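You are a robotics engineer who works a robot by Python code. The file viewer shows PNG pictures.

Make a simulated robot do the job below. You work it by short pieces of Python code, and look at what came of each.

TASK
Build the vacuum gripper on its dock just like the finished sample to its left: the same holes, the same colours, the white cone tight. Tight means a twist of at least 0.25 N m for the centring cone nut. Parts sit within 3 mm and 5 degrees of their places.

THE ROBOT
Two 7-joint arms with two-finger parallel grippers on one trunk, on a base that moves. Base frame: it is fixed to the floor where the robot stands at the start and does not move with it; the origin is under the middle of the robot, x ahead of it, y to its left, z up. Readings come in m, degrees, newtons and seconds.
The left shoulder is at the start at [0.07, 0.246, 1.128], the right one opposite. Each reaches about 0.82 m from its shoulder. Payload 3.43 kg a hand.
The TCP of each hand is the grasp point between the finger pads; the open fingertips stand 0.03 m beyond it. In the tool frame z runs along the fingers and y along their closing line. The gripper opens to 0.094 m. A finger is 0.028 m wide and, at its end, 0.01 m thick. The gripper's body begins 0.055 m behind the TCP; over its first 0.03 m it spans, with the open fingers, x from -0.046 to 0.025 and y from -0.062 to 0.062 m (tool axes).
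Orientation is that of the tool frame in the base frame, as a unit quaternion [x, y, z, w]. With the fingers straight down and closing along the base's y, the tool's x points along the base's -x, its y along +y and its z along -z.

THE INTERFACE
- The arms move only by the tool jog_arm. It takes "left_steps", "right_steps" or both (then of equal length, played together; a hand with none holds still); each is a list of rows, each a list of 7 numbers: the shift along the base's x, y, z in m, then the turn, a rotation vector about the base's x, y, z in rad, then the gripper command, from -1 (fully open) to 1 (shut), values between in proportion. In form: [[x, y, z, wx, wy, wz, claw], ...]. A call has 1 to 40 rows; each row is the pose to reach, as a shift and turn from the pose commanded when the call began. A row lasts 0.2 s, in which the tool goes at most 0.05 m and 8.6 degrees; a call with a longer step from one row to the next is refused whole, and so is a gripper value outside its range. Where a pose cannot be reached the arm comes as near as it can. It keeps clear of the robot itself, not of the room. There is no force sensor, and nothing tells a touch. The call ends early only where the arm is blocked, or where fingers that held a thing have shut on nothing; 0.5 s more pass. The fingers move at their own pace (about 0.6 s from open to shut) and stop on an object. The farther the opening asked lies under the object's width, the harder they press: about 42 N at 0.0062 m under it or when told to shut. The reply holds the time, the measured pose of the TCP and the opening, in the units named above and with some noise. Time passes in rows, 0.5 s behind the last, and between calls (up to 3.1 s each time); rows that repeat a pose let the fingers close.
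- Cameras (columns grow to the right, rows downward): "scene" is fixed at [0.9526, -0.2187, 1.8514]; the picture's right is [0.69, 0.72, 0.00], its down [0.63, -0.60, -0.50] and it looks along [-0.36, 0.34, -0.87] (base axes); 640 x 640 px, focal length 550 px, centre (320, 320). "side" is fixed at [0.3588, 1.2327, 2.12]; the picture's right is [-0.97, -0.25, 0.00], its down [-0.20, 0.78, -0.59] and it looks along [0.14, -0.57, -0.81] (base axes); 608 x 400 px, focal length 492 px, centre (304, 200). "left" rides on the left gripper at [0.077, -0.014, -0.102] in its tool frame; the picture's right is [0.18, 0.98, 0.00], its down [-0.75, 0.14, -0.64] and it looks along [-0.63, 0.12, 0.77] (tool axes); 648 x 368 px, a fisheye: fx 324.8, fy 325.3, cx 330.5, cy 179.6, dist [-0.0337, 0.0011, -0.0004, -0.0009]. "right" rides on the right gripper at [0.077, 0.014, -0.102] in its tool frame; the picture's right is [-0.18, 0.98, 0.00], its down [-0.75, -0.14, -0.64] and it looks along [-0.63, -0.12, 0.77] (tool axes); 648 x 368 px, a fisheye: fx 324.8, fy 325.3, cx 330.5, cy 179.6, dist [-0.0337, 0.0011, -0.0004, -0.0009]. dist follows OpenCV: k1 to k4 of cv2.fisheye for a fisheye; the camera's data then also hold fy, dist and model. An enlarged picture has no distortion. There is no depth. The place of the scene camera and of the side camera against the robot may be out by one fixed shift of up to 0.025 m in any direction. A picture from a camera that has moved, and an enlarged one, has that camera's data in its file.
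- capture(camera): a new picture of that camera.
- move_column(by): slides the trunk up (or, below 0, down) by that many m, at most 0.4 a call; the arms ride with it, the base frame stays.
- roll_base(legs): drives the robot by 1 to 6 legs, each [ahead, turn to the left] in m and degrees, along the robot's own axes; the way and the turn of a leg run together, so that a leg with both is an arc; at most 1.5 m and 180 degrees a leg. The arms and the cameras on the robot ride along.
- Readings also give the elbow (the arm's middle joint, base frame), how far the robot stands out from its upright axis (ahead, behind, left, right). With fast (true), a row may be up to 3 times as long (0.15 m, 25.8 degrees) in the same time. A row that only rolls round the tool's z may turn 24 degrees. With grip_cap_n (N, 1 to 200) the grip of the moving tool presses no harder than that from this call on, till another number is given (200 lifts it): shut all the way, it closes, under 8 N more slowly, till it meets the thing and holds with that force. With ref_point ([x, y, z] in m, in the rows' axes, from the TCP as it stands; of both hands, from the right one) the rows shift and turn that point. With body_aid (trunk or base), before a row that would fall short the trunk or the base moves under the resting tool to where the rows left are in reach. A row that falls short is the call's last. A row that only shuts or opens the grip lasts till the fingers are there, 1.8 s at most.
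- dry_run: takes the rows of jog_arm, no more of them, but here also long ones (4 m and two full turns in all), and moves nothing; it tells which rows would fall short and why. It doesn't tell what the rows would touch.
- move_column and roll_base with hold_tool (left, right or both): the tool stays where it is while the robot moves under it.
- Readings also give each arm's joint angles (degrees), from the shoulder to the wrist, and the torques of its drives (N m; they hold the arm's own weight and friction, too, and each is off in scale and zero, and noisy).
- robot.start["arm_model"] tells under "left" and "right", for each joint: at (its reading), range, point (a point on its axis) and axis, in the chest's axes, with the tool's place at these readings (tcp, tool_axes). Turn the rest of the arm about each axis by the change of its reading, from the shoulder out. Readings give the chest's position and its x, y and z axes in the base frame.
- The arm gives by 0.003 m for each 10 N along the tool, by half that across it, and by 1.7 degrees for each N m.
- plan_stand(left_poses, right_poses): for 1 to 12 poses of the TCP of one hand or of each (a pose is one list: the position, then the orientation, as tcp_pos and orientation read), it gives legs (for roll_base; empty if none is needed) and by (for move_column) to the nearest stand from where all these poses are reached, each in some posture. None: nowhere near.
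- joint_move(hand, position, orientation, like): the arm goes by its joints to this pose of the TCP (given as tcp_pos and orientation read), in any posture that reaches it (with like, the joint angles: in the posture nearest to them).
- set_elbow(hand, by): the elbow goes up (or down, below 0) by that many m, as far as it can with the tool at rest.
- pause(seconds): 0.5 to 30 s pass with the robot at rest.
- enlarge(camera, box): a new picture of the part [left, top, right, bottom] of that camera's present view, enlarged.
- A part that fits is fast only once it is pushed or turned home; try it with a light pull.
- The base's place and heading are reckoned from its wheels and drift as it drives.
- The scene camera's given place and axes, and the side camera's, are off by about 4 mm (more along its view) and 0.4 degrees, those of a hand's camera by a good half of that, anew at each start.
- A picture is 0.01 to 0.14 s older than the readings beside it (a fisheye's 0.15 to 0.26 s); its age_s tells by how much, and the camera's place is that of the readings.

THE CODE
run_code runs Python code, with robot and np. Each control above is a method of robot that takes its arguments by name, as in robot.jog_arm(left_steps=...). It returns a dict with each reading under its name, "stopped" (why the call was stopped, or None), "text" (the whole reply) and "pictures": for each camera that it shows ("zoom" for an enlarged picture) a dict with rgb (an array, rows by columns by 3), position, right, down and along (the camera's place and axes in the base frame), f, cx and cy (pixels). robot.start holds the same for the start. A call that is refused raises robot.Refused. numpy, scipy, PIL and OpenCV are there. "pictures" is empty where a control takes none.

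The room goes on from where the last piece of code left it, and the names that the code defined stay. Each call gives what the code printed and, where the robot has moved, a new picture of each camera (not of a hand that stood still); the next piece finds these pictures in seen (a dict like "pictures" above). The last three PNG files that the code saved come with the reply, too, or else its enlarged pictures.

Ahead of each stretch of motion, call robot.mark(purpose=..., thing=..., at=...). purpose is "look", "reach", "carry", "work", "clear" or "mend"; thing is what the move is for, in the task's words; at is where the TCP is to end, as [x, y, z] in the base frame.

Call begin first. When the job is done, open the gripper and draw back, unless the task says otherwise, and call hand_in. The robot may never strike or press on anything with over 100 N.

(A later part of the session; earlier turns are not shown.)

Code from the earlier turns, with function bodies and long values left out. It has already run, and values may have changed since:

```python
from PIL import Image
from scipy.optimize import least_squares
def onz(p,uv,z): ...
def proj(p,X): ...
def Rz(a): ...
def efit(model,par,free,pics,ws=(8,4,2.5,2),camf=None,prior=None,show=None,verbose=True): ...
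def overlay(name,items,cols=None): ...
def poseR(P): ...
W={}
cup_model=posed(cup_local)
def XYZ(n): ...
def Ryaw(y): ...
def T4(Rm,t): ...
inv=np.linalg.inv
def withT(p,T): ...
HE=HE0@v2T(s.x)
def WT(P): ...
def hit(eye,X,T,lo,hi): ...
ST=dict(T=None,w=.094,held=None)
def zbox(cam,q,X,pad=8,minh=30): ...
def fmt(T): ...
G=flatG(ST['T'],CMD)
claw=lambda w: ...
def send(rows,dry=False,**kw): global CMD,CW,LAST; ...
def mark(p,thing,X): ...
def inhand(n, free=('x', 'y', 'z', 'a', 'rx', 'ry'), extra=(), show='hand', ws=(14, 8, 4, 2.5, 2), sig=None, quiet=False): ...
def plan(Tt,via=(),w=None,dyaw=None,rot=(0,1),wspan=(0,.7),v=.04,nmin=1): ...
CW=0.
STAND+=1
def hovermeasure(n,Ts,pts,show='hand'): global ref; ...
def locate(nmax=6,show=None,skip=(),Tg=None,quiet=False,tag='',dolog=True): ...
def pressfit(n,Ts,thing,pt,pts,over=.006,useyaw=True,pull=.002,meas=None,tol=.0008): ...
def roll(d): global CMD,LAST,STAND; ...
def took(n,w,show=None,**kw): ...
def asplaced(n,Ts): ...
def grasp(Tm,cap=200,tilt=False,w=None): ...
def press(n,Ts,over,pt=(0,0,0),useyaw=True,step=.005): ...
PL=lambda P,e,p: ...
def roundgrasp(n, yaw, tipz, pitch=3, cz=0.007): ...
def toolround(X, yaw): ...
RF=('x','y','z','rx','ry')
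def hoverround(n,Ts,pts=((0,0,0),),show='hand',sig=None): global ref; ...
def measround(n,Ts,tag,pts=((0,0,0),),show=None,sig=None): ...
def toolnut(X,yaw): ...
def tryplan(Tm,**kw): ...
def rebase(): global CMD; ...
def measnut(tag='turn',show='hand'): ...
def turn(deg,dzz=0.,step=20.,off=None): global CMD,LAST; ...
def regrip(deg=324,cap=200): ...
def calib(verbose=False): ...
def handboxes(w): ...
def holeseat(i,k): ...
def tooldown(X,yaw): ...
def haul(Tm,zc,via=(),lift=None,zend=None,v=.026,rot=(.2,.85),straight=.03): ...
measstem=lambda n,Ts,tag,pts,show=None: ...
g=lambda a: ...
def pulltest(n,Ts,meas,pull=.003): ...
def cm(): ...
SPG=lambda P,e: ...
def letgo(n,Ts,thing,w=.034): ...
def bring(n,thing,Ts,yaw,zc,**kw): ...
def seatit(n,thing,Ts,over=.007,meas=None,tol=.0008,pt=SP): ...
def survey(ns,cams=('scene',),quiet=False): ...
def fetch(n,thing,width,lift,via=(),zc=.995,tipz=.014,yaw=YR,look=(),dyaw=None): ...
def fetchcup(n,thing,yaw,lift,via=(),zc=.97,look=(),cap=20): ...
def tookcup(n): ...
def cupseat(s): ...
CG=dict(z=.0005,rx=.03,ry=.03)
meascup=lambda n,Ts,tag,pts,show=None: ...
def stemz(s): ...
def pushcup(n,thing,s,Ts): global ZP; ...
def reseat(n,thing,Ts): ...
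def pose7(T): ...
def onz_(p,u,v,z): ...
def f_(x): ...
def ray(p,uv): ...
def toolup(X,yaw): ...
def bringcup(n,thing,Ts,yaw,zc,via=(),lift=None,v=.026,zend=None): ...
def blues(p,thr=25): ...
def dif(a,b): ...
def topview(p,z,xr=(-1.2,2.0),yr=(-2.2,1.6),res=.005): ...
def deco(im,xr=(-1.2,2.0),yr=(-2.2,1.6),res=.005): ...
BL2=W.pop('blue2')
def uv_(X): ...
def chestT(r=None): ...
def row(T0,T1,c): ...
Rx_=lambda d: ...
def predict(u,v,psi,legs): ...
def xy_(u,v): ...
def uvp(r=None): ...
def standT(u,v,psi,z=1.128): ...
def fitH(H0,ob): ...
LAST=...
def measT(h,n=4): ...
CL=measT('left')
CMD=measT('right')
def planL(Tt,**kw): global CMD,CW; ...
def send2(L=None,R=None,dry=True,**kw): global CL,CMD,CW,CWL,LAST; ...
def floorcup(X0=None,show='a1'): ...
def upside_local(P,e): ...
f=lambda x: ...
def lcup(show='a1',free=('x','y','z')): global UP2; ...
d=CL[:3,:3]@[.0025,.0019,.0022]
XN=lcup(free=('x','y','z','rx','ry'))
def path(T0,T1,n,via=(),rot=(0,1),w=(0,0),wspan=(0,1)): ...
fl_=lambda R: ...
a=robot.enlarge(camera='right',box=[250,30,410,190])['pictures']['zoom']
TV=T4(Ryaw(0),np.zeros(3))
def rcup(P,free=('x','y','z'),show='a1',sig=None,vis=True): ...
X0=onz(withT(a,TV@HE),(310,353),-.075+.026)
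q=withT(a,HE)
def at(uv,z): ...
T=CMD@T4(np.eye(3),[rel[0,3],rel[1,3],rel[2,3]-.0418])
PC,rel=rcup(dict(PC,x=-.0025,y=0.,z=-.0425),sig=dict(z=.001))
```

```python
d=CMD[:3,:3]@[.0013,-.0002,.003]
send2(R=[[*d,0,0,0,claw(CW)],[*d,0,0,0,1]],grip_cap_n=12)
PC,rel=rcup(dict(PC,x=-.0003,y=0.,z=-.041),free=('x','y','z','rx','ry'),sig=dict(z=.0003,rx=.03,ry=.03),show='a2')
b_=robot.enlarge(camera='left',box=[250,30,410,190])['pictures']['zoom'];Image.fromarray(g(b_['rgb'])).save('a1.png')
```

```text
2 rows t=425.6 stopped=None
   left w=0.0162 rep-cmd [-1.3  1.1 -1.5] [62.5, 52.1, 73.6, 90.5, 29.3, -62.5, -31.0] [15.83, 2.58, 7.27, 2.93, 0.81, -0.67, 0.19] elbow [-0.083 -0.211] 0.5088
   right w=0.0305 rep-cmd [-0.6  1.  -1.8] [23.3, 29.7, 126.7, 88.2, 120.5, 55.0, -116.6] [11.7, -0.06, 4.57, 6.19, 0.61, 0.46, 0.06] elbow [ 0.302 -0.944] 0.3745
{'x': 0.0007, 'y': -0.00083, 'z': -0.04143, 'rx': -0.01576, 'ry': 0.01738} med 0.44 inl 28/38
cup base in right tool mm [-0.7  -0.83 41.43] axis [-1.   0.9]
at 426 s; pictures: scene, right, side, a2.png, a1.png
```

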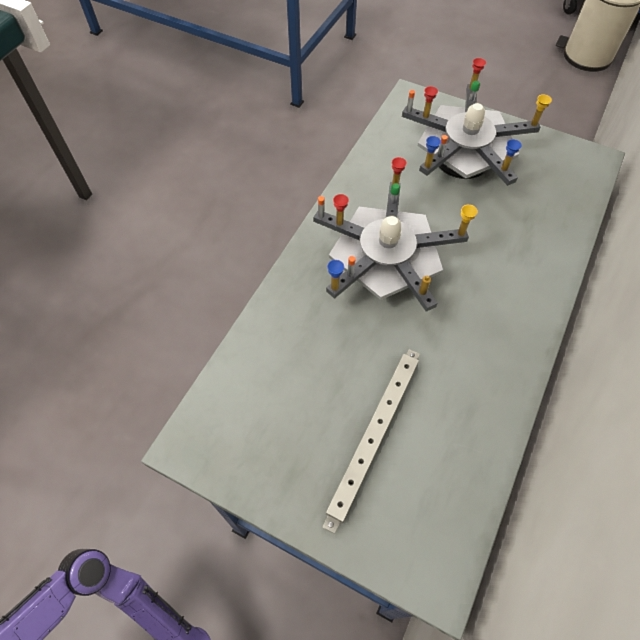

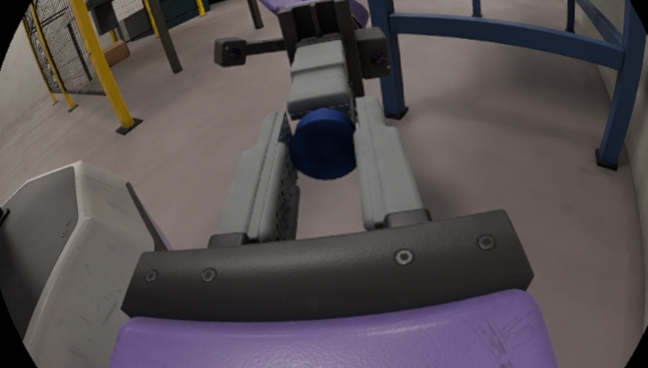

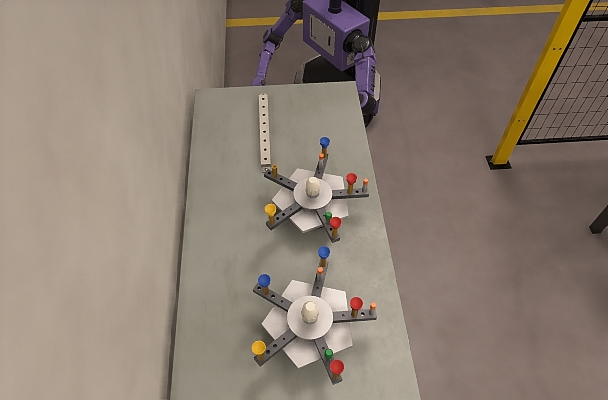

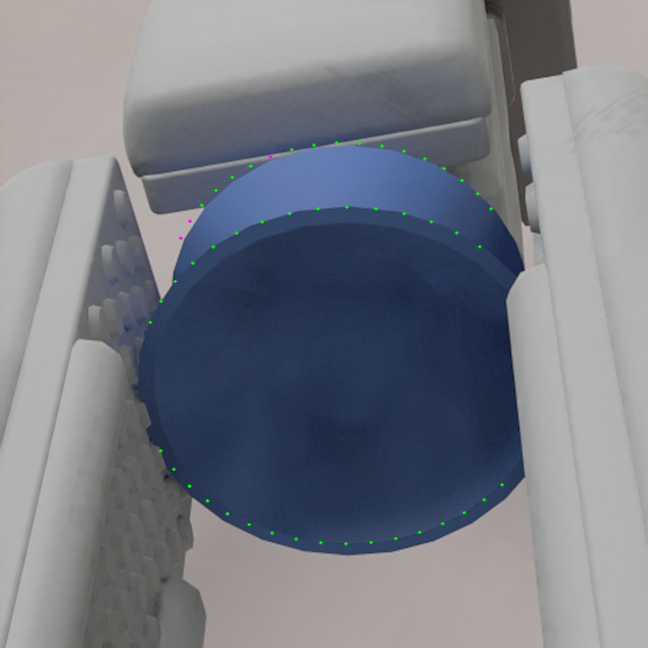

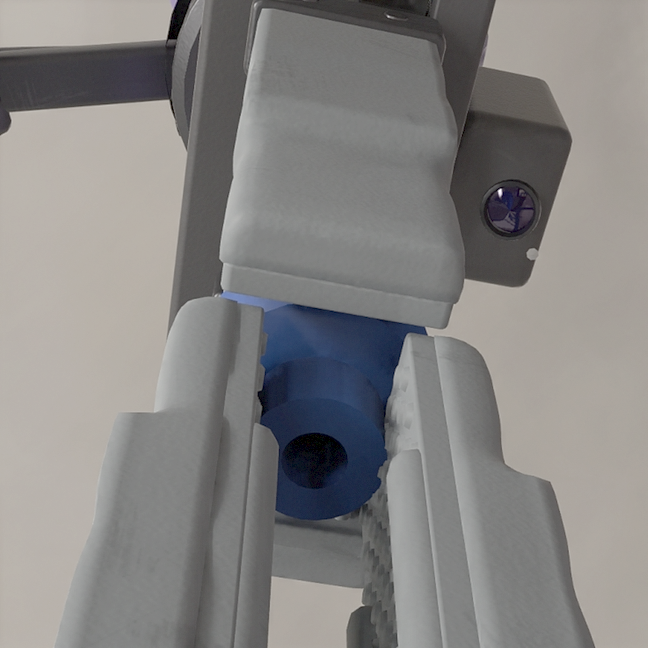

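```python
C=chestT();Lhome=C@T4(Ryaw(0),np.array([.52,.27,.11]));Rt=C@T4(Ryaw(-90),np.array([.42,.03,-.02]))
mark('mend','second blue suction cup',Rt[:3,3])
back=CL[:3,3]-CL[:3,2]*.13
rl=[[0,0,0,0,0,0,claw(.045)]]+path(CL,Lhome,24,via=[back],rot=(.15,.95),w=(.045,.094),wspan=(.15,.6))
rr=[[0,0,0,0,0,0,1]]*5+path(CMD,Rt,20,rot=(0,.9))
send2(L=rl,R=rr);print(LAST['stands out'],LAST['chest position'])
PC,rel=rcup(dict(PC,x=.0008,y=-.0003,z=-.0395,rx=0.,ry=0.),free=('x','y','z','rx','ry'),sig=dict(z=.001,rx=.03,ry=.03),show='a2')
```

```text
25 rows t=431.3 stopped=None
   left w=0.0942 rep-cmd [-1.6  0.1 -0.9] [140.5, 37.9, 62.4, 71.3, -2.1, -139.3, 83.0] [17.66, -3.62, 6.49, -3.23, 0.44, -0.21, 0.13] elbow [-0.06  -0.258] 0.7847
   right w=0.0306 rep-cmd [ 0.4  0.9 -1.1] [117.0, 14.4, 89.0, 91.7, 77.5, 116.5, -50.9] [15.1, 1.87, 6.89, -2.76, 0.01, 0.16, 0.03] elbow [ 0.377 -0.806] 0.7353
[0.57, 0.272, 0.48, 0.347] [0.7141, -0.9677, 0.606]
{'x': 0.00055, 'y': -0.00012, 'z': -0.03935, 'rx': -0.00231, 'ry': -0.01344} med 0.34 inl 56/59
cup base in right tool mm [-0.55 -0.12 39.35] axis [0.77 0.13]
at 431 s; pictures: scene, right, left, side, a2.png
```

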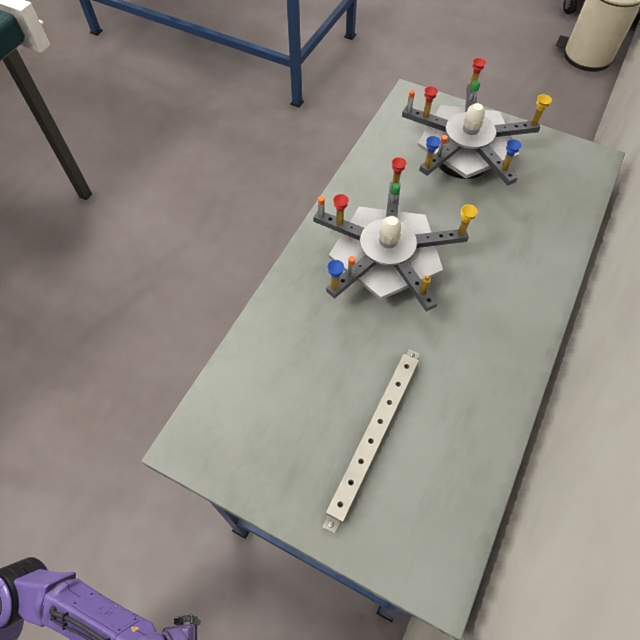

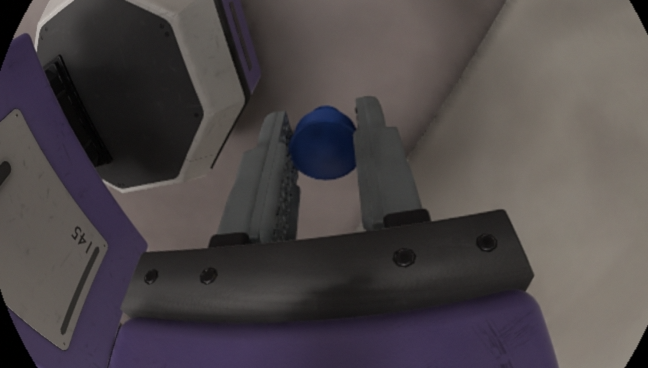

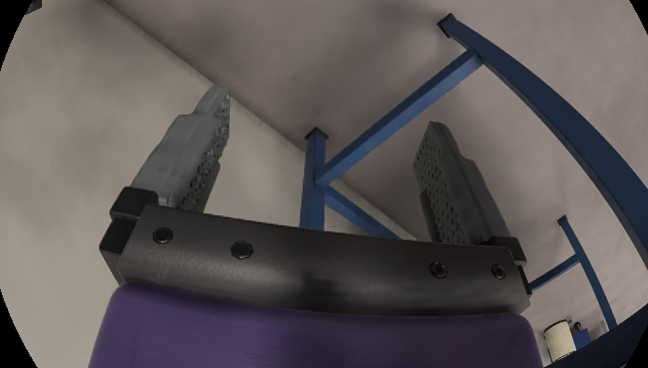

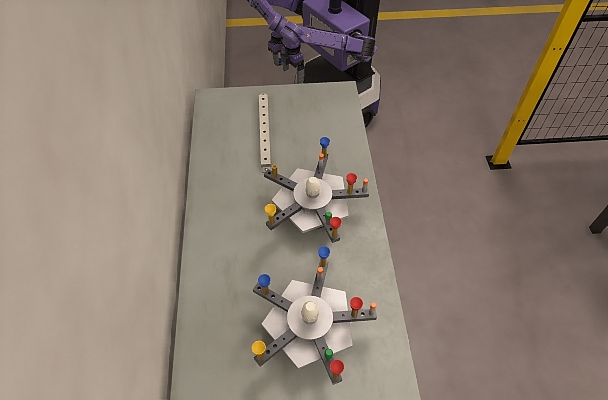

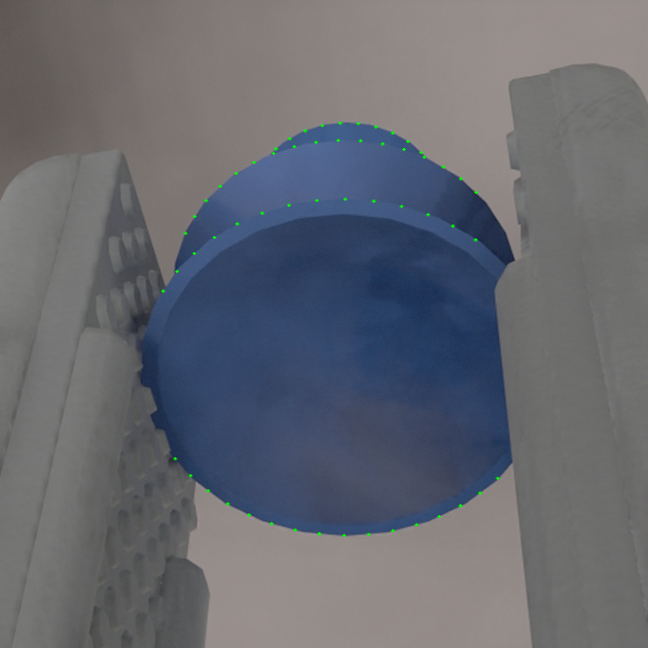

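```python
seat=cupseat('st2');mark('mend','second blue suction cup',seat[:3,3]+[0,0,.04])
for d in(.4,.122):
    LAST=robot.move_column(by=d);print(LAST['stopped'],LAST['time_s'],LAST['chest position'],LAST['right_tcp_pos'],LAST['right_width']);assert not LAST['stopped'] and LAST['right_width']>.029
LAST=robot.roll_base(legs=[[-.46,-123.1]]);print(LAST['stopped'],LAST['time_s'],uvp(),LAST['right_width'])
```

```text
None 436.6 [0.714, -0.968, 1.007] [0.9586, -0.6243, 0.9862] 0.0306
None 438.7 [0.714, -0.9663, 1.1282] [0.9587, -0.6255, 1.1074] 0.0306
None 444.6 (np.float64(-0.3733760840135064), np.float64(-0.5438175979928739), np.float64(-90.88603949338436)) 0.03
at 445 s; pictures: scene, right, left, side
```

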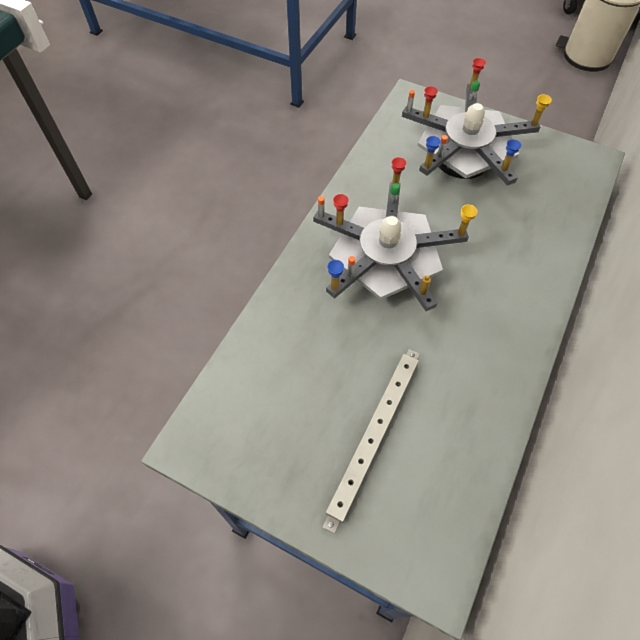

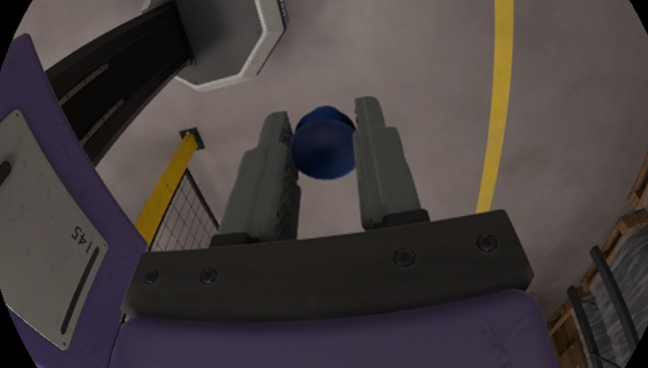

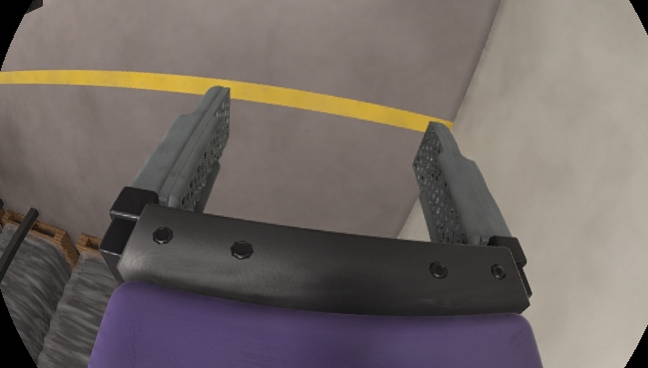

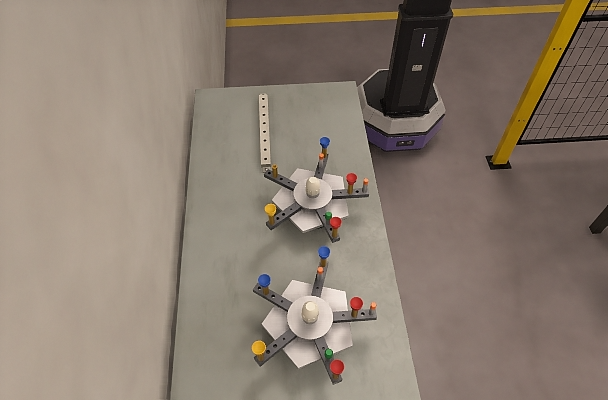

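```python
PC,rel=rcup(PC,free=('x','y','z','rx','ry'),sig=dict(z=.001,rx=.03,ry=.03),show='a2')
pl=seen['left'];pr=seen['right']
w_=[uv_(onz(pl,uv,0)) for uv in((500,1),(453,122),(397,237))];print('wall',w_)
y_=[uv_(onz(pl,(5,77),0)),uv_(onz(pl,(420,123),0)),uv_(onz(pr,(504,1),0)),uv_(onz(pr,(483,210),0))];print('line',y_,np.degrees(np.arctan2(*(y_[1]-y_[0])[::-1])),np.degrees(np.arctan2(*(y_[2]-y_[3])[::-1])))
y2=[uv_(onz(seen['side'],uv,0)) for uv in((228,22.5),(560,8))];print('line by side cam',y2,np.degrees(np.arctan2(*(y2[0]-y2[1])[::-1])))
print('post',uv_(onz(pr,(192,139),0)))
```

```text
{'x': 0.00068, 'y': -0.00023, 'z': -0.03947, 'rx': -0.00666, 'ry': -0.01741} med 0.29 inl 40/42
cup base in right tool mm [-0.68 -0.23 39.47] axis [1.   0.38]
wall [array([ 0.632 , -0.9667]), array([ 0.6123, -1.6201]), array([ 0.5851, -2.4945])]
line [array([-2.2099, -1.5776]), array([ 0.4436, -1.6632]), array([-0.4998, -1.6272]), array([-1.6623, -1.5981])] -1.8478538770471713 -1.4314111330101886
line by side cam [array([ 0.6141, -1.7066]), array([-1.8526, -1.682 ])] -0.5719069171433367
post [-0.8936 -0.1829]
at 445 s; pictures: a2.png
```

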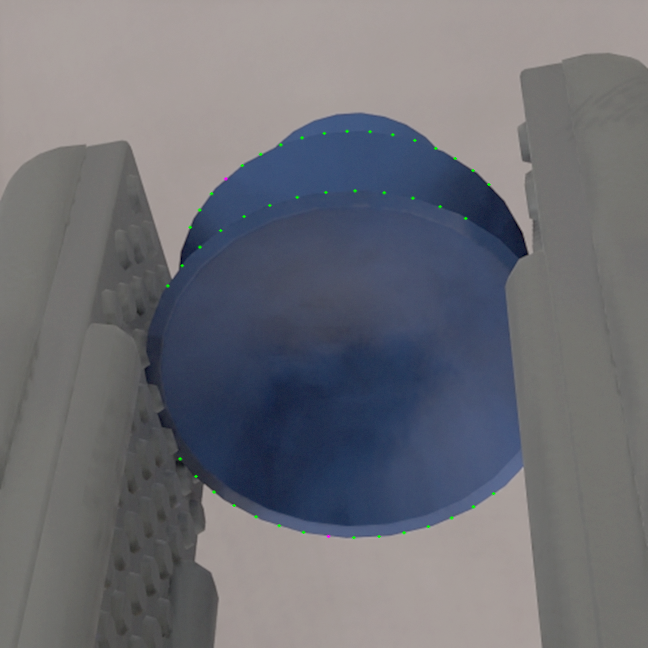

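```python
legs=[[-1.35,0.],[.385,89.2]];print(predict(-.379,-.571,-89.2,legs))
LAST=robot.roll_base(legs=legs);print(LAST['stopped'],LAST['time_s'],uvp(),LAST['right_width'],LAST['right_tcp_pos'])
```

```text
[array([ -0.398,   0.779, -89.2  ]), array([-0.151,  0.535,  0.   ])]
None 455.6 (np.float64(-0.12058828767212705), np.float64(0.5259996434184193), np.float64(-5.737708663874567)) 0.03 [0.6428, 0.3209, 1.109]
at 456 s; pictures: scene, right, left, side
```

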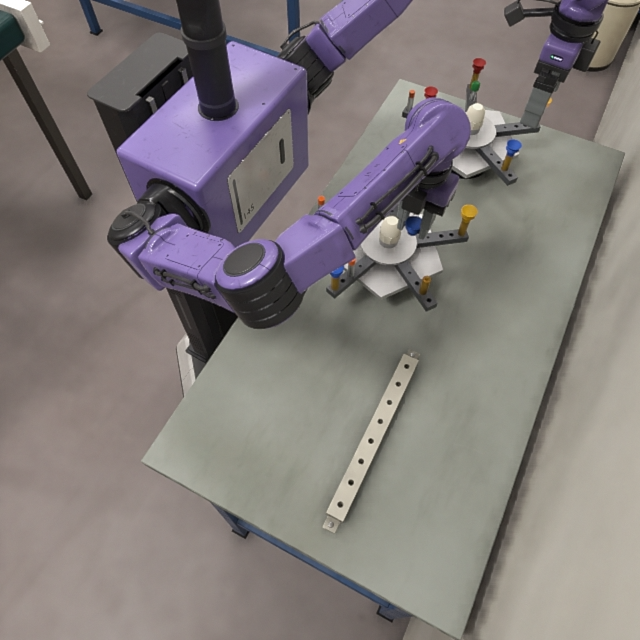

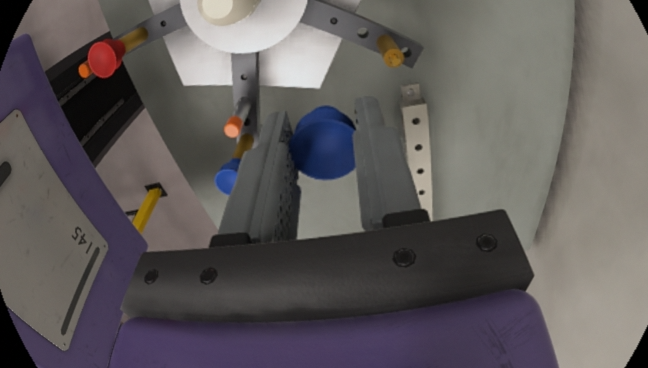

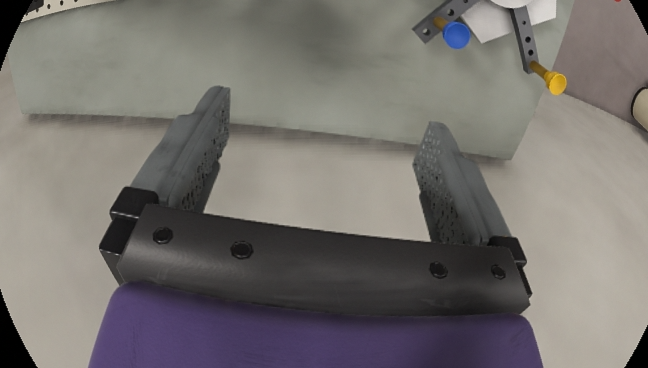

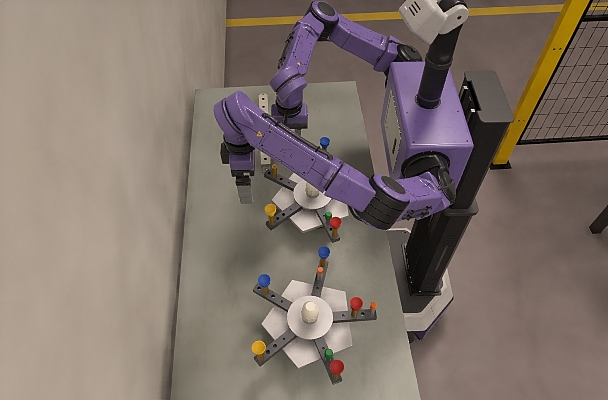

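```python
CMD=measT('right');CL=measT('left');STAND+=1
raw=robot.capture(camera='right')['pictures']['right']
PW=np.array([XYZ('red1')+[0,0,.026],XYZ('or1')+[0,0,.054],XYZ('st2')+[0,0,.053],XYZ('cone')+[0,0,.048]]);PU=np.array([(102,59),(232,130),(394,59),(216,6)])
mk=lambda x:T4(Rz(x[2])@CMD[:3,:3],CMD[:3,3]+[x[0],x[1],0])
s=least_squares(lambda x:(proj(withT(raw,mk(x)@HE),PW)-PU).ravel(),np.zeros(3));print(s.x,s.fun.round(1))
PC,rel=rcup(dict(PC,ry=-.005),free=('x','y','z','rx','ry'),sig=dict(z=.001,rx=.03,ry=.03),show='a2')
W['blue2']=dict(BL2,R=.01585,Rb=.01438);ST['held']='blue2';ST['rel']=rel
locate(Tg=mk(s.x),tag='start',show='loc');calib();print(G,fmt(G@CMD));survey(['st2'],('scene','side'))
```

```text
[-0.0132  0.01    0.0353] [-1.1  1.6 -0.4  0.7  1.1  1.1 -0.2 -2.4]
{'x': 0.00068, 'y': -0.00021, 'z': -0.03952, 'rx': -0.00423, 'ry': -0.01712} med 0.24 inl 41/43
cup base in right tool mm [-0.68 -0.21 39.52] axis [0.98 0.24]
loc 0.85 B5+st2 0.33(170/181) B2+or2+red1+st3 0.43(120/177) B1+blue1+or1+st1 0.45(151/172) B1+B2+cone+disc 0.23(121/130) B2+B5+cone+disc 0.35(41/48) blue1 0.92(13/20)
 tcp [0.6286 0.33   1.1083] yaw -74.15 zaxis tilt deg [-0.19  0.17] vs guess mm [-0.48  0.19 -0.12]
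[[ 0.9991 -0.0427  0.      0.0006]
 [ 0.0427  0.9991  0.     -0.017 ]
 [ 0.      0.      1.      0.0005]
 [ 0.      0.      0.      1.    ]] [0.6286 0.33   1.1089] yaw -74.15 zaxis tilt deg [-0.1  -0.11]
  st2 2 shift [-0.05, 0.02, -0.07, 0.23] med 0.21
at 456 s; pictures: a2.png, loc.png
```

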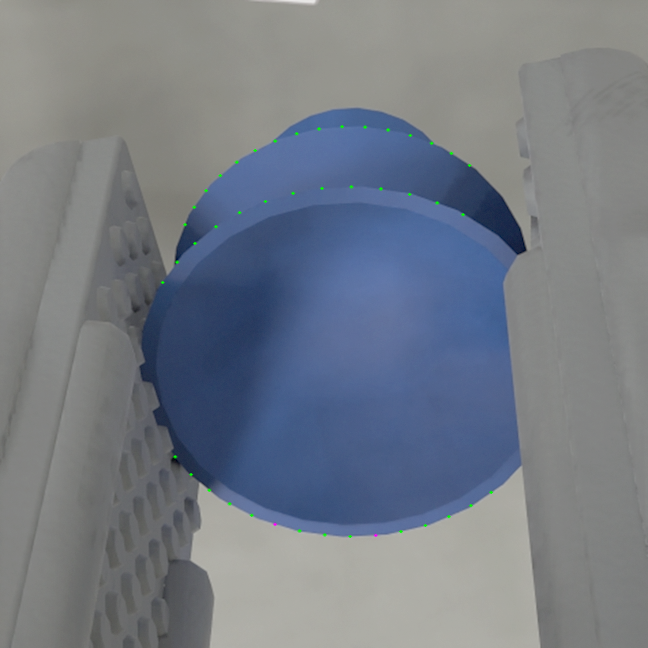

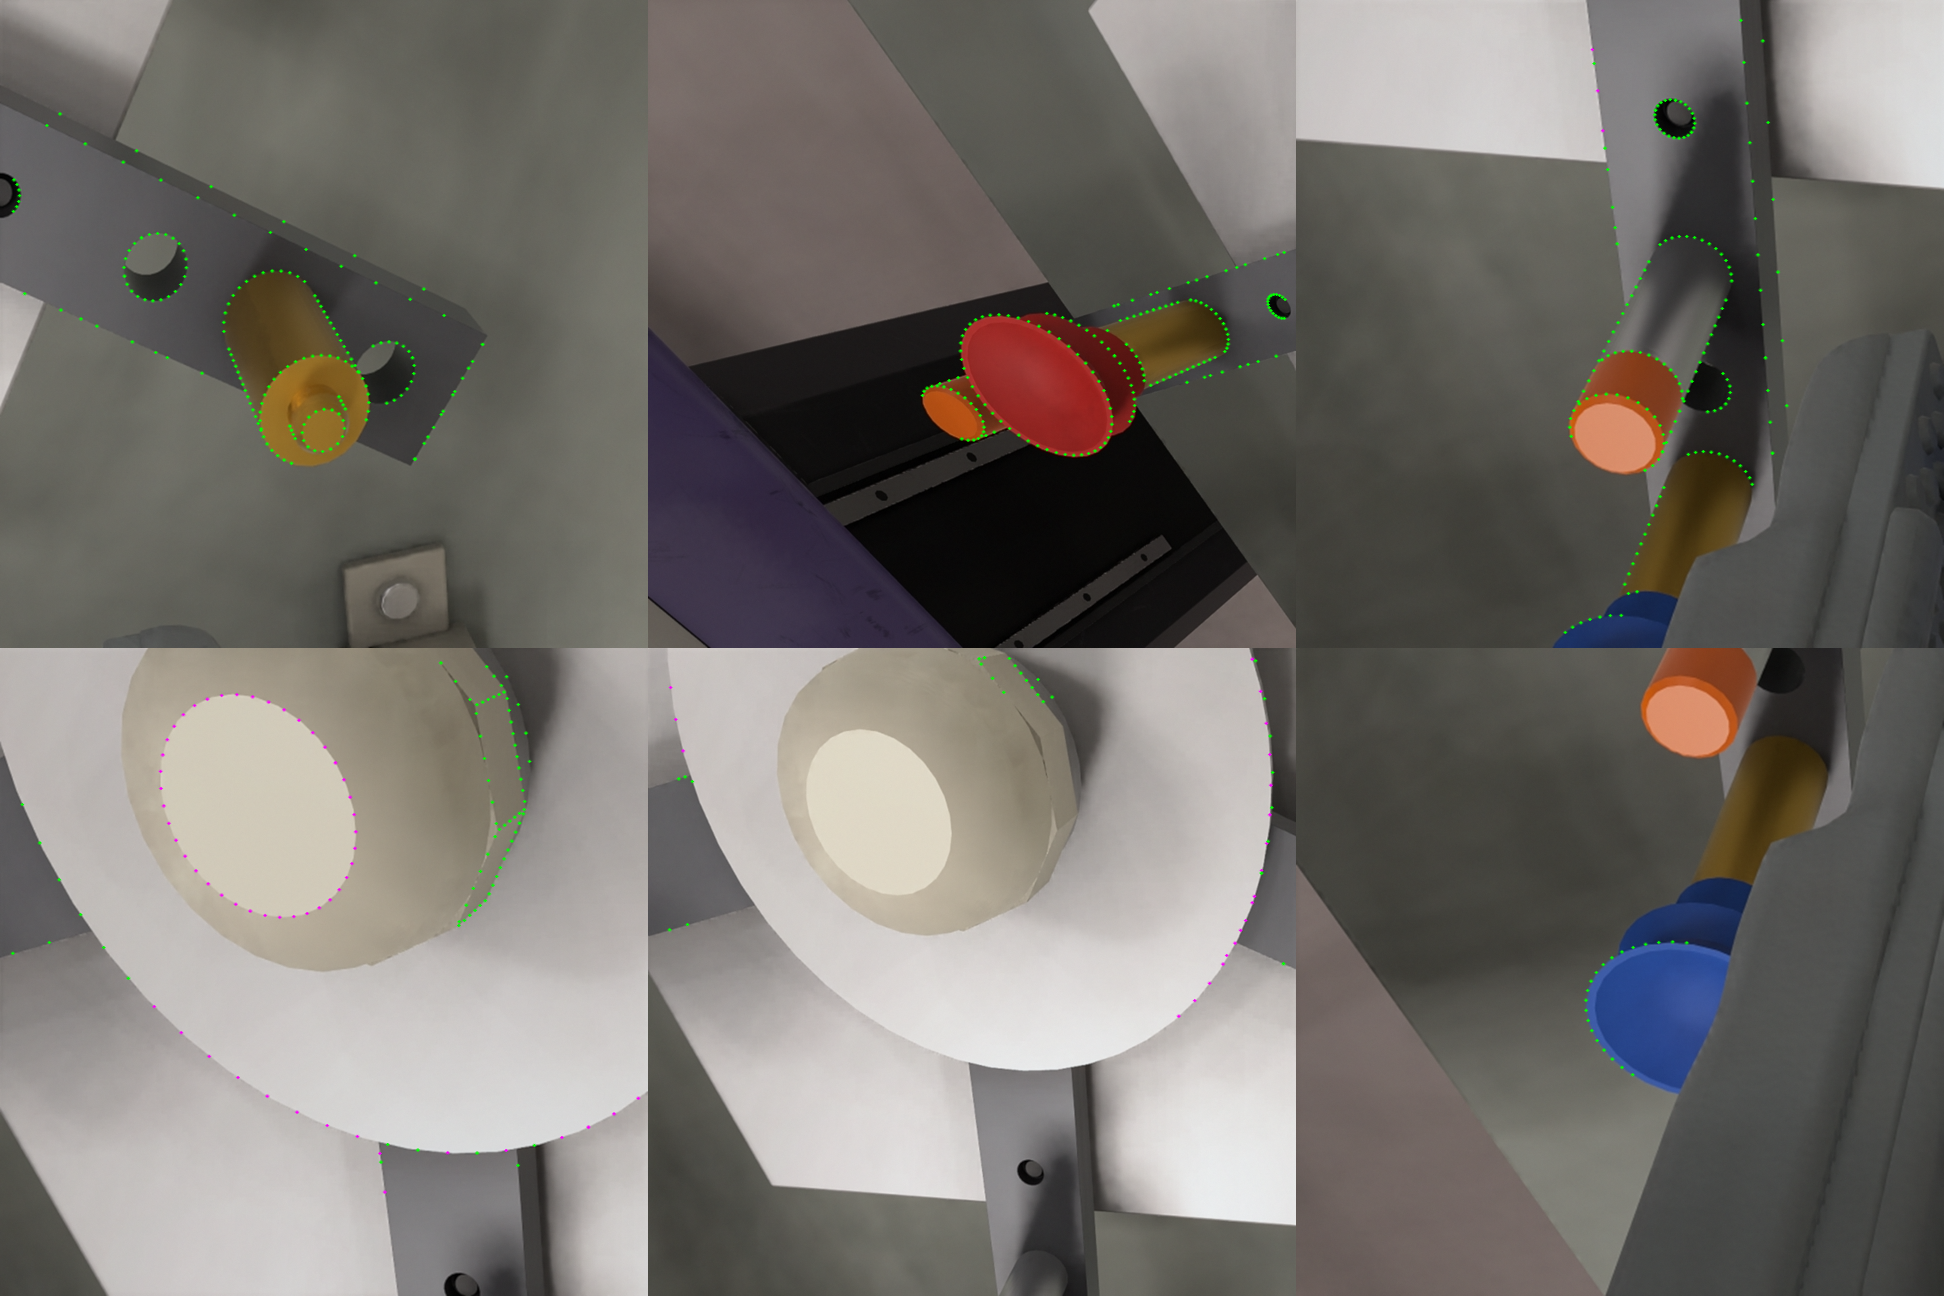

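```python
ST['rel']=inhand('blue2',free=RF,extra=('scene',),show='a2',ws=(8,4,2.5,2),quiet=False)
assert abs(ST['rel'][2,3]-.0395)<.003
seat=cupseat('st2');Tm=toolup(seat[:3,3]+[0,0,.013],-74.15);T=inv(G)@Tm
mark('carry','second blue suction cup',T[:3,3]-[0,0,.013])
send(plan(T,via=[T[:3,3]+[0,0,.055]],v=.022),dry=True);hoverround('blue2',seat,sig=dict(CG,z=.0001))
```

```text
{'x': 0.62836, 'y': 0.32948, 'z': 1.06884, 'rx': -0.00692, 'ry': -0.0096} med 0.31 inl 85/95
 in hand mm [-0.56 -0.22 39.45] axis deg [0.75 0.26] yaw 0.0
8 rows t=457.6 stopped=None w=0.0300 rep-cmd mm [1.  1.4 0.1] q [106.9, 15.0, 84.0, 89.3, 72.5, 106.7, -50.7] tq [16.04, 1.96, 7.26, -1.19, -0.16, -0.03, 0.1]
loc 0.84 B1+B2+cone+disc+st3 0.20(168/193) B5+disc+st2 0.30(160/164) B1+blue1+or1+st1 0.46(176/217) B1+disc 0.18(36/37) blue1 0.32(13/13)
 tcp [0.6787 0.3353 1.0213] yaw -74.14 zaxis tilt deg [-0.17  0.91] vs guess mm [-0.57  0.2   0.8 ]
 in hand mm [-0.62 -0.2  39.46] axis deg [0.91 0.23] yaw 0.0
 part minus seat mm [[-0.69, 0.22, 13.16]] tilt deg [0.14 0.03]
at 458 s; pictures: scene, right, side, a2.png, hand.png
```

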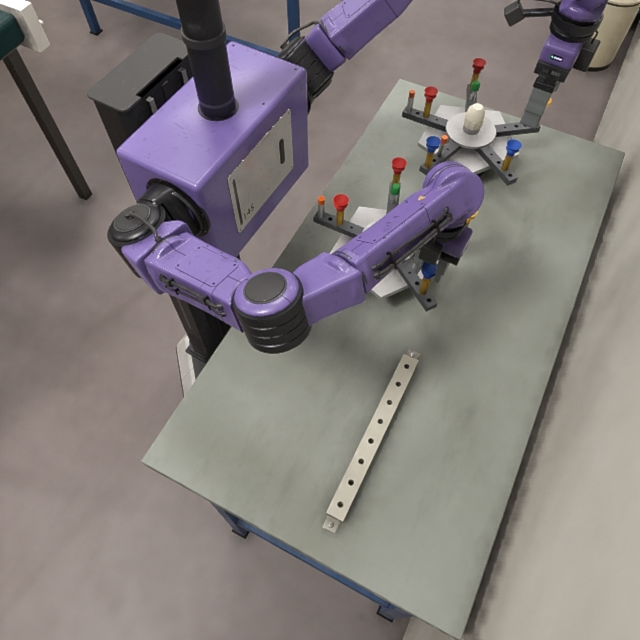

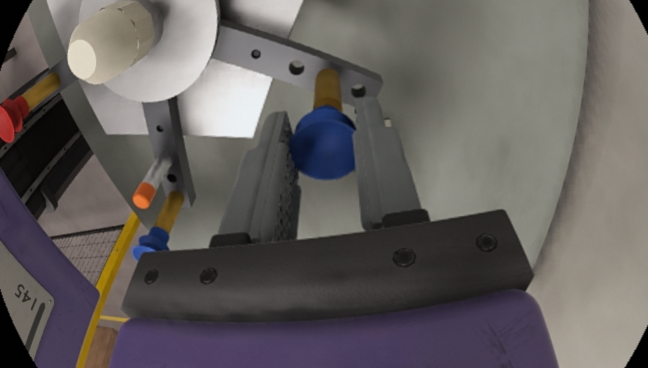

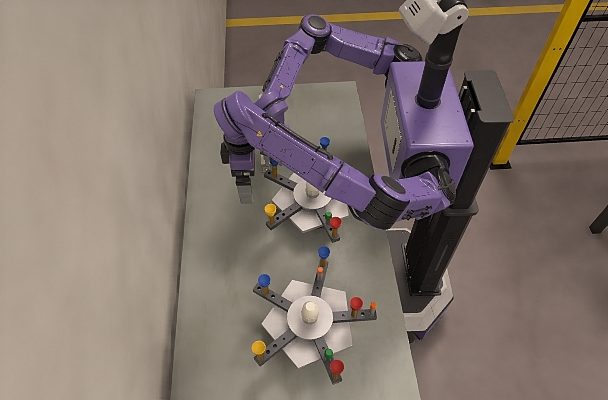

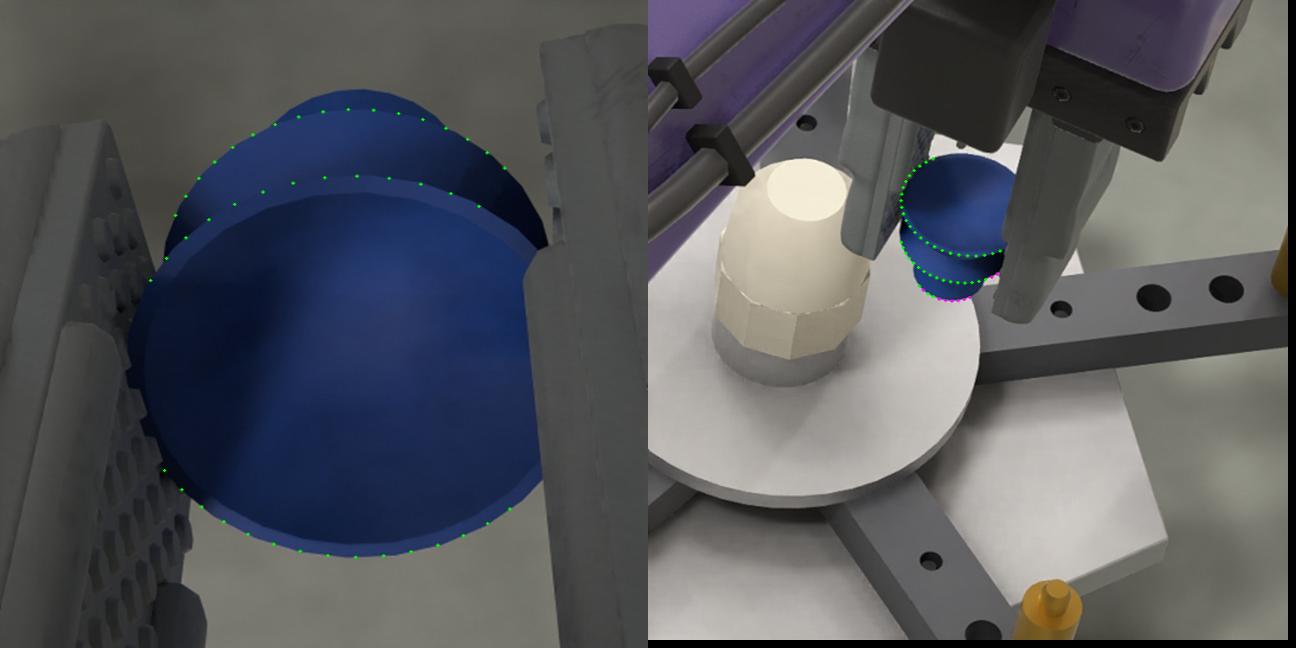

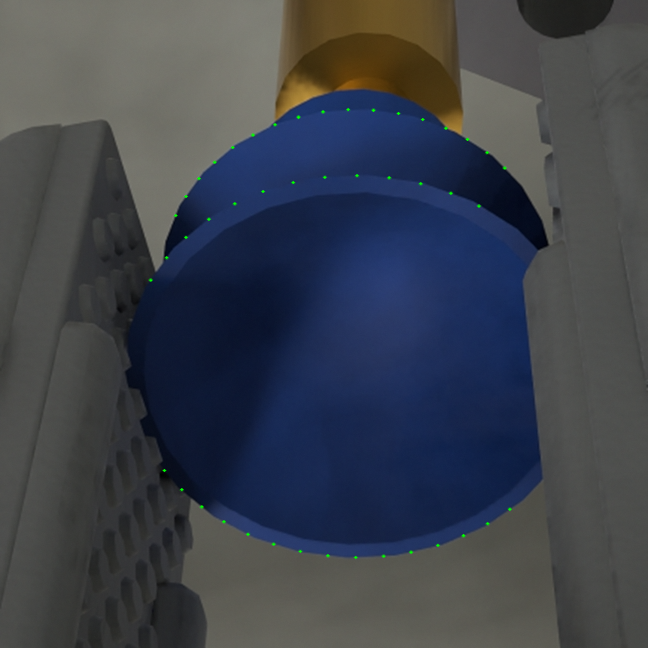

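```python
pushcup('blue2','second blue suction cup','st2',seat)
```

```text
5 rows t=459.1 stopped=None w=0.0301 rep-cmd mm [1.  0.5 5. ] q [105.3, 15.2, 83.4, 89.8, 71.7, 104.9, -49.6] tq [11.54, 0.93, 3.77, -0.06, 0.0, 0.07, 0.11]
loc 0.84 B1+B2+cone+disc+red1+st3 0.19(164/190) B5+disc+st2 0.29(123/128) B1+or1+st1 0.43(156/192) B1+disc 0.20(37/38)
 tcp [0.6794 0.3351 1.006 ] yaw -74.19 zaxis tilt deg [0.06 1.11] vs guess mm [-0.08  0.05  0.51]
 in hand mm [-2.56 -0.69 40.96] axis deg [0.85 0.23] yaw 0.0
 part minus seat mm [[0.14, -1.79, -3.69]] tilt deg [-0.07 -0.23]
 force [ -0.7   0.4 -10.6]
 stem foot dz mm 0.01 0.5
3 rows t=460.1 stopped=None w=0.0299 rep-cmd mm [ 0.9  1.3 -0.5] q [105.8, 15.1, 83.4, 89.6, 72.1, 105.3, -50.0] tq [17.2, 1.06, 7.61, -1.55, -0.04, 0.14, 0.03]
loc 0.83 B1+B2+cone+disc+red1+st3 0.23(163/190) B5+disc+st2 0.28(119/136) B1+or1+st1 0.43(154/193) B1+disc 0.20(37/38)
 tcp [0.6796 0.3353 1.0081] yaw -74.16 zaxis tilt deg [-0.13  0.92] vs guess mm [ 0.43 -1.65 -0.68]
 in hand mm [-2.46 -0.86 39.48] axis deg [0.79 0.5 ] yaw 0.0
 part minus seat mm [[0.11, -1.75, -0.09]] tilt deg [ 0.39 -0.03]
 force [-0.3  1.3  1.6]
 rose mm 2.11
 stem foot dz mm 3.43 0.43
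cup rose 2.1115168826830732 stem rose 3.4218728085255723
at 460 s; pictures: scene, right, side, hand.png, m1.png
```

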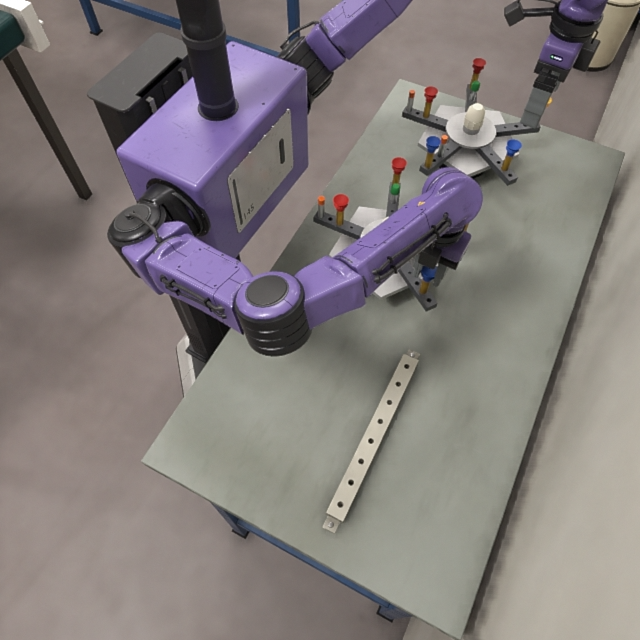

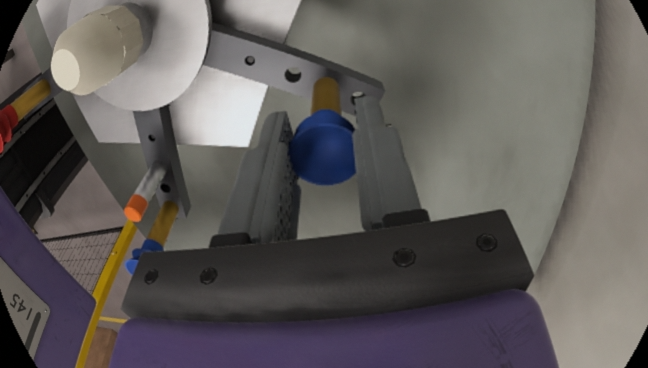

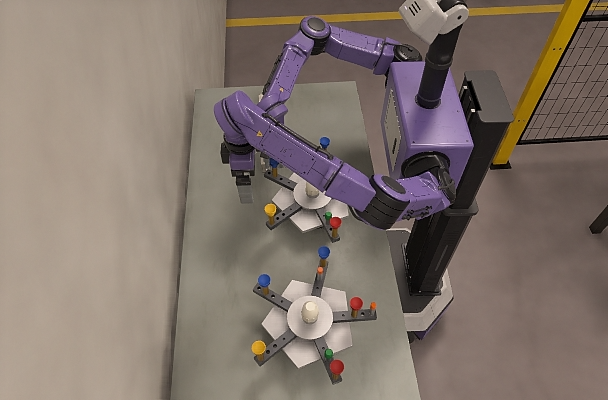

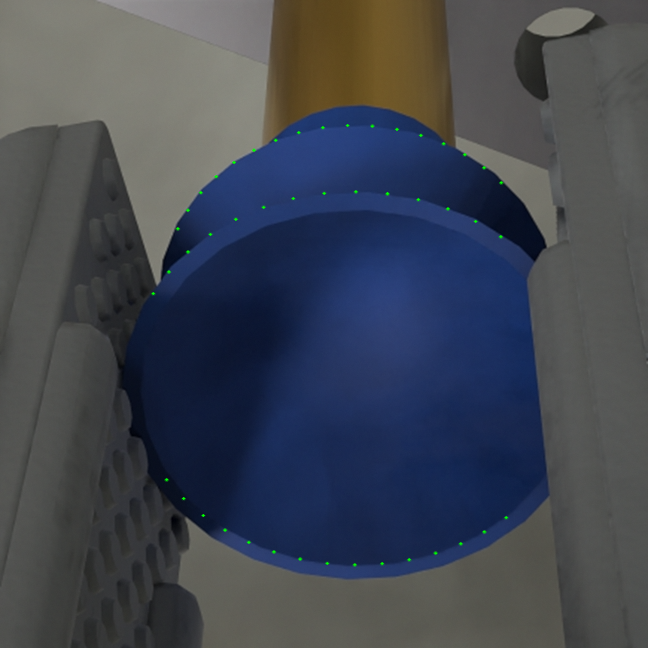

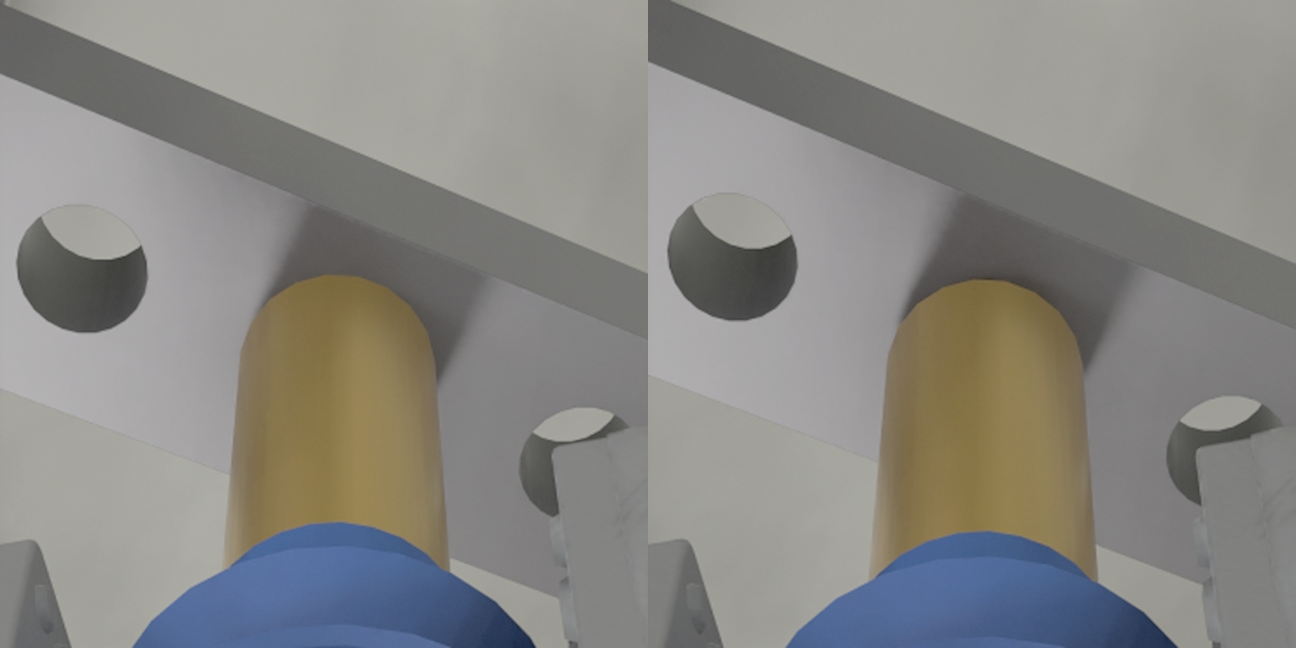

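```python
ZP=ST['T'][2,3]-.0034;d=(ZP-G[2,3]-CMD[2,3])-.0062
mark('work','second blue suction cup',CMD[:3,3]+[0,0,d])
send([[0,0,z,0,0,0,1] for z in(d*.3,d*.65,d)],grip_cap_n=20)
ST['rel'][:3,3]=[-.0004,-.0002,.036];meascup('blue2',seat,'pressed',[(0,0,0)],'hand');p,z=stemz('st2');overlay('m1',[(p,None)])
```

```text
3 rows t=461.0 stopped=None w=0.0295 rep-cmd mm [1.8 1.3 7.3] q [105.3, 15.2, 83.3, 89.9, 71.7, 104.6, -49.5] tq [10.98, 0.3, 3.68, 0.37, 0.29, 0.22, 0.13]
loc 0.77 B1+B2+cone+disc+red1+st3 0.24(162/190) B5+disc+st2 0.48(100/130) B1+or1+st1 0.53(143/192) B1+disc 0.23(37/38)
 tcp [0.6799 0.3356 1.0048] yaw -74.14 zaxis tilt deg [-0.06  0.96] vs guess mm [ 0.41  0.63 -0.82]
 in hand mm [-0.77 -0.29 35.86] axis deg [1.32 0.4 ] yaw 0.0
 part minus seat mm [[0.47, 0.27, 0.22]] tilt deg [0.09 0.41]
 force [ -2.    0.8 -11.5]
 stem foot dz mm -0.41 1.29
at 461 s; pictures: scene, right, side, hand.png, m1.png
```

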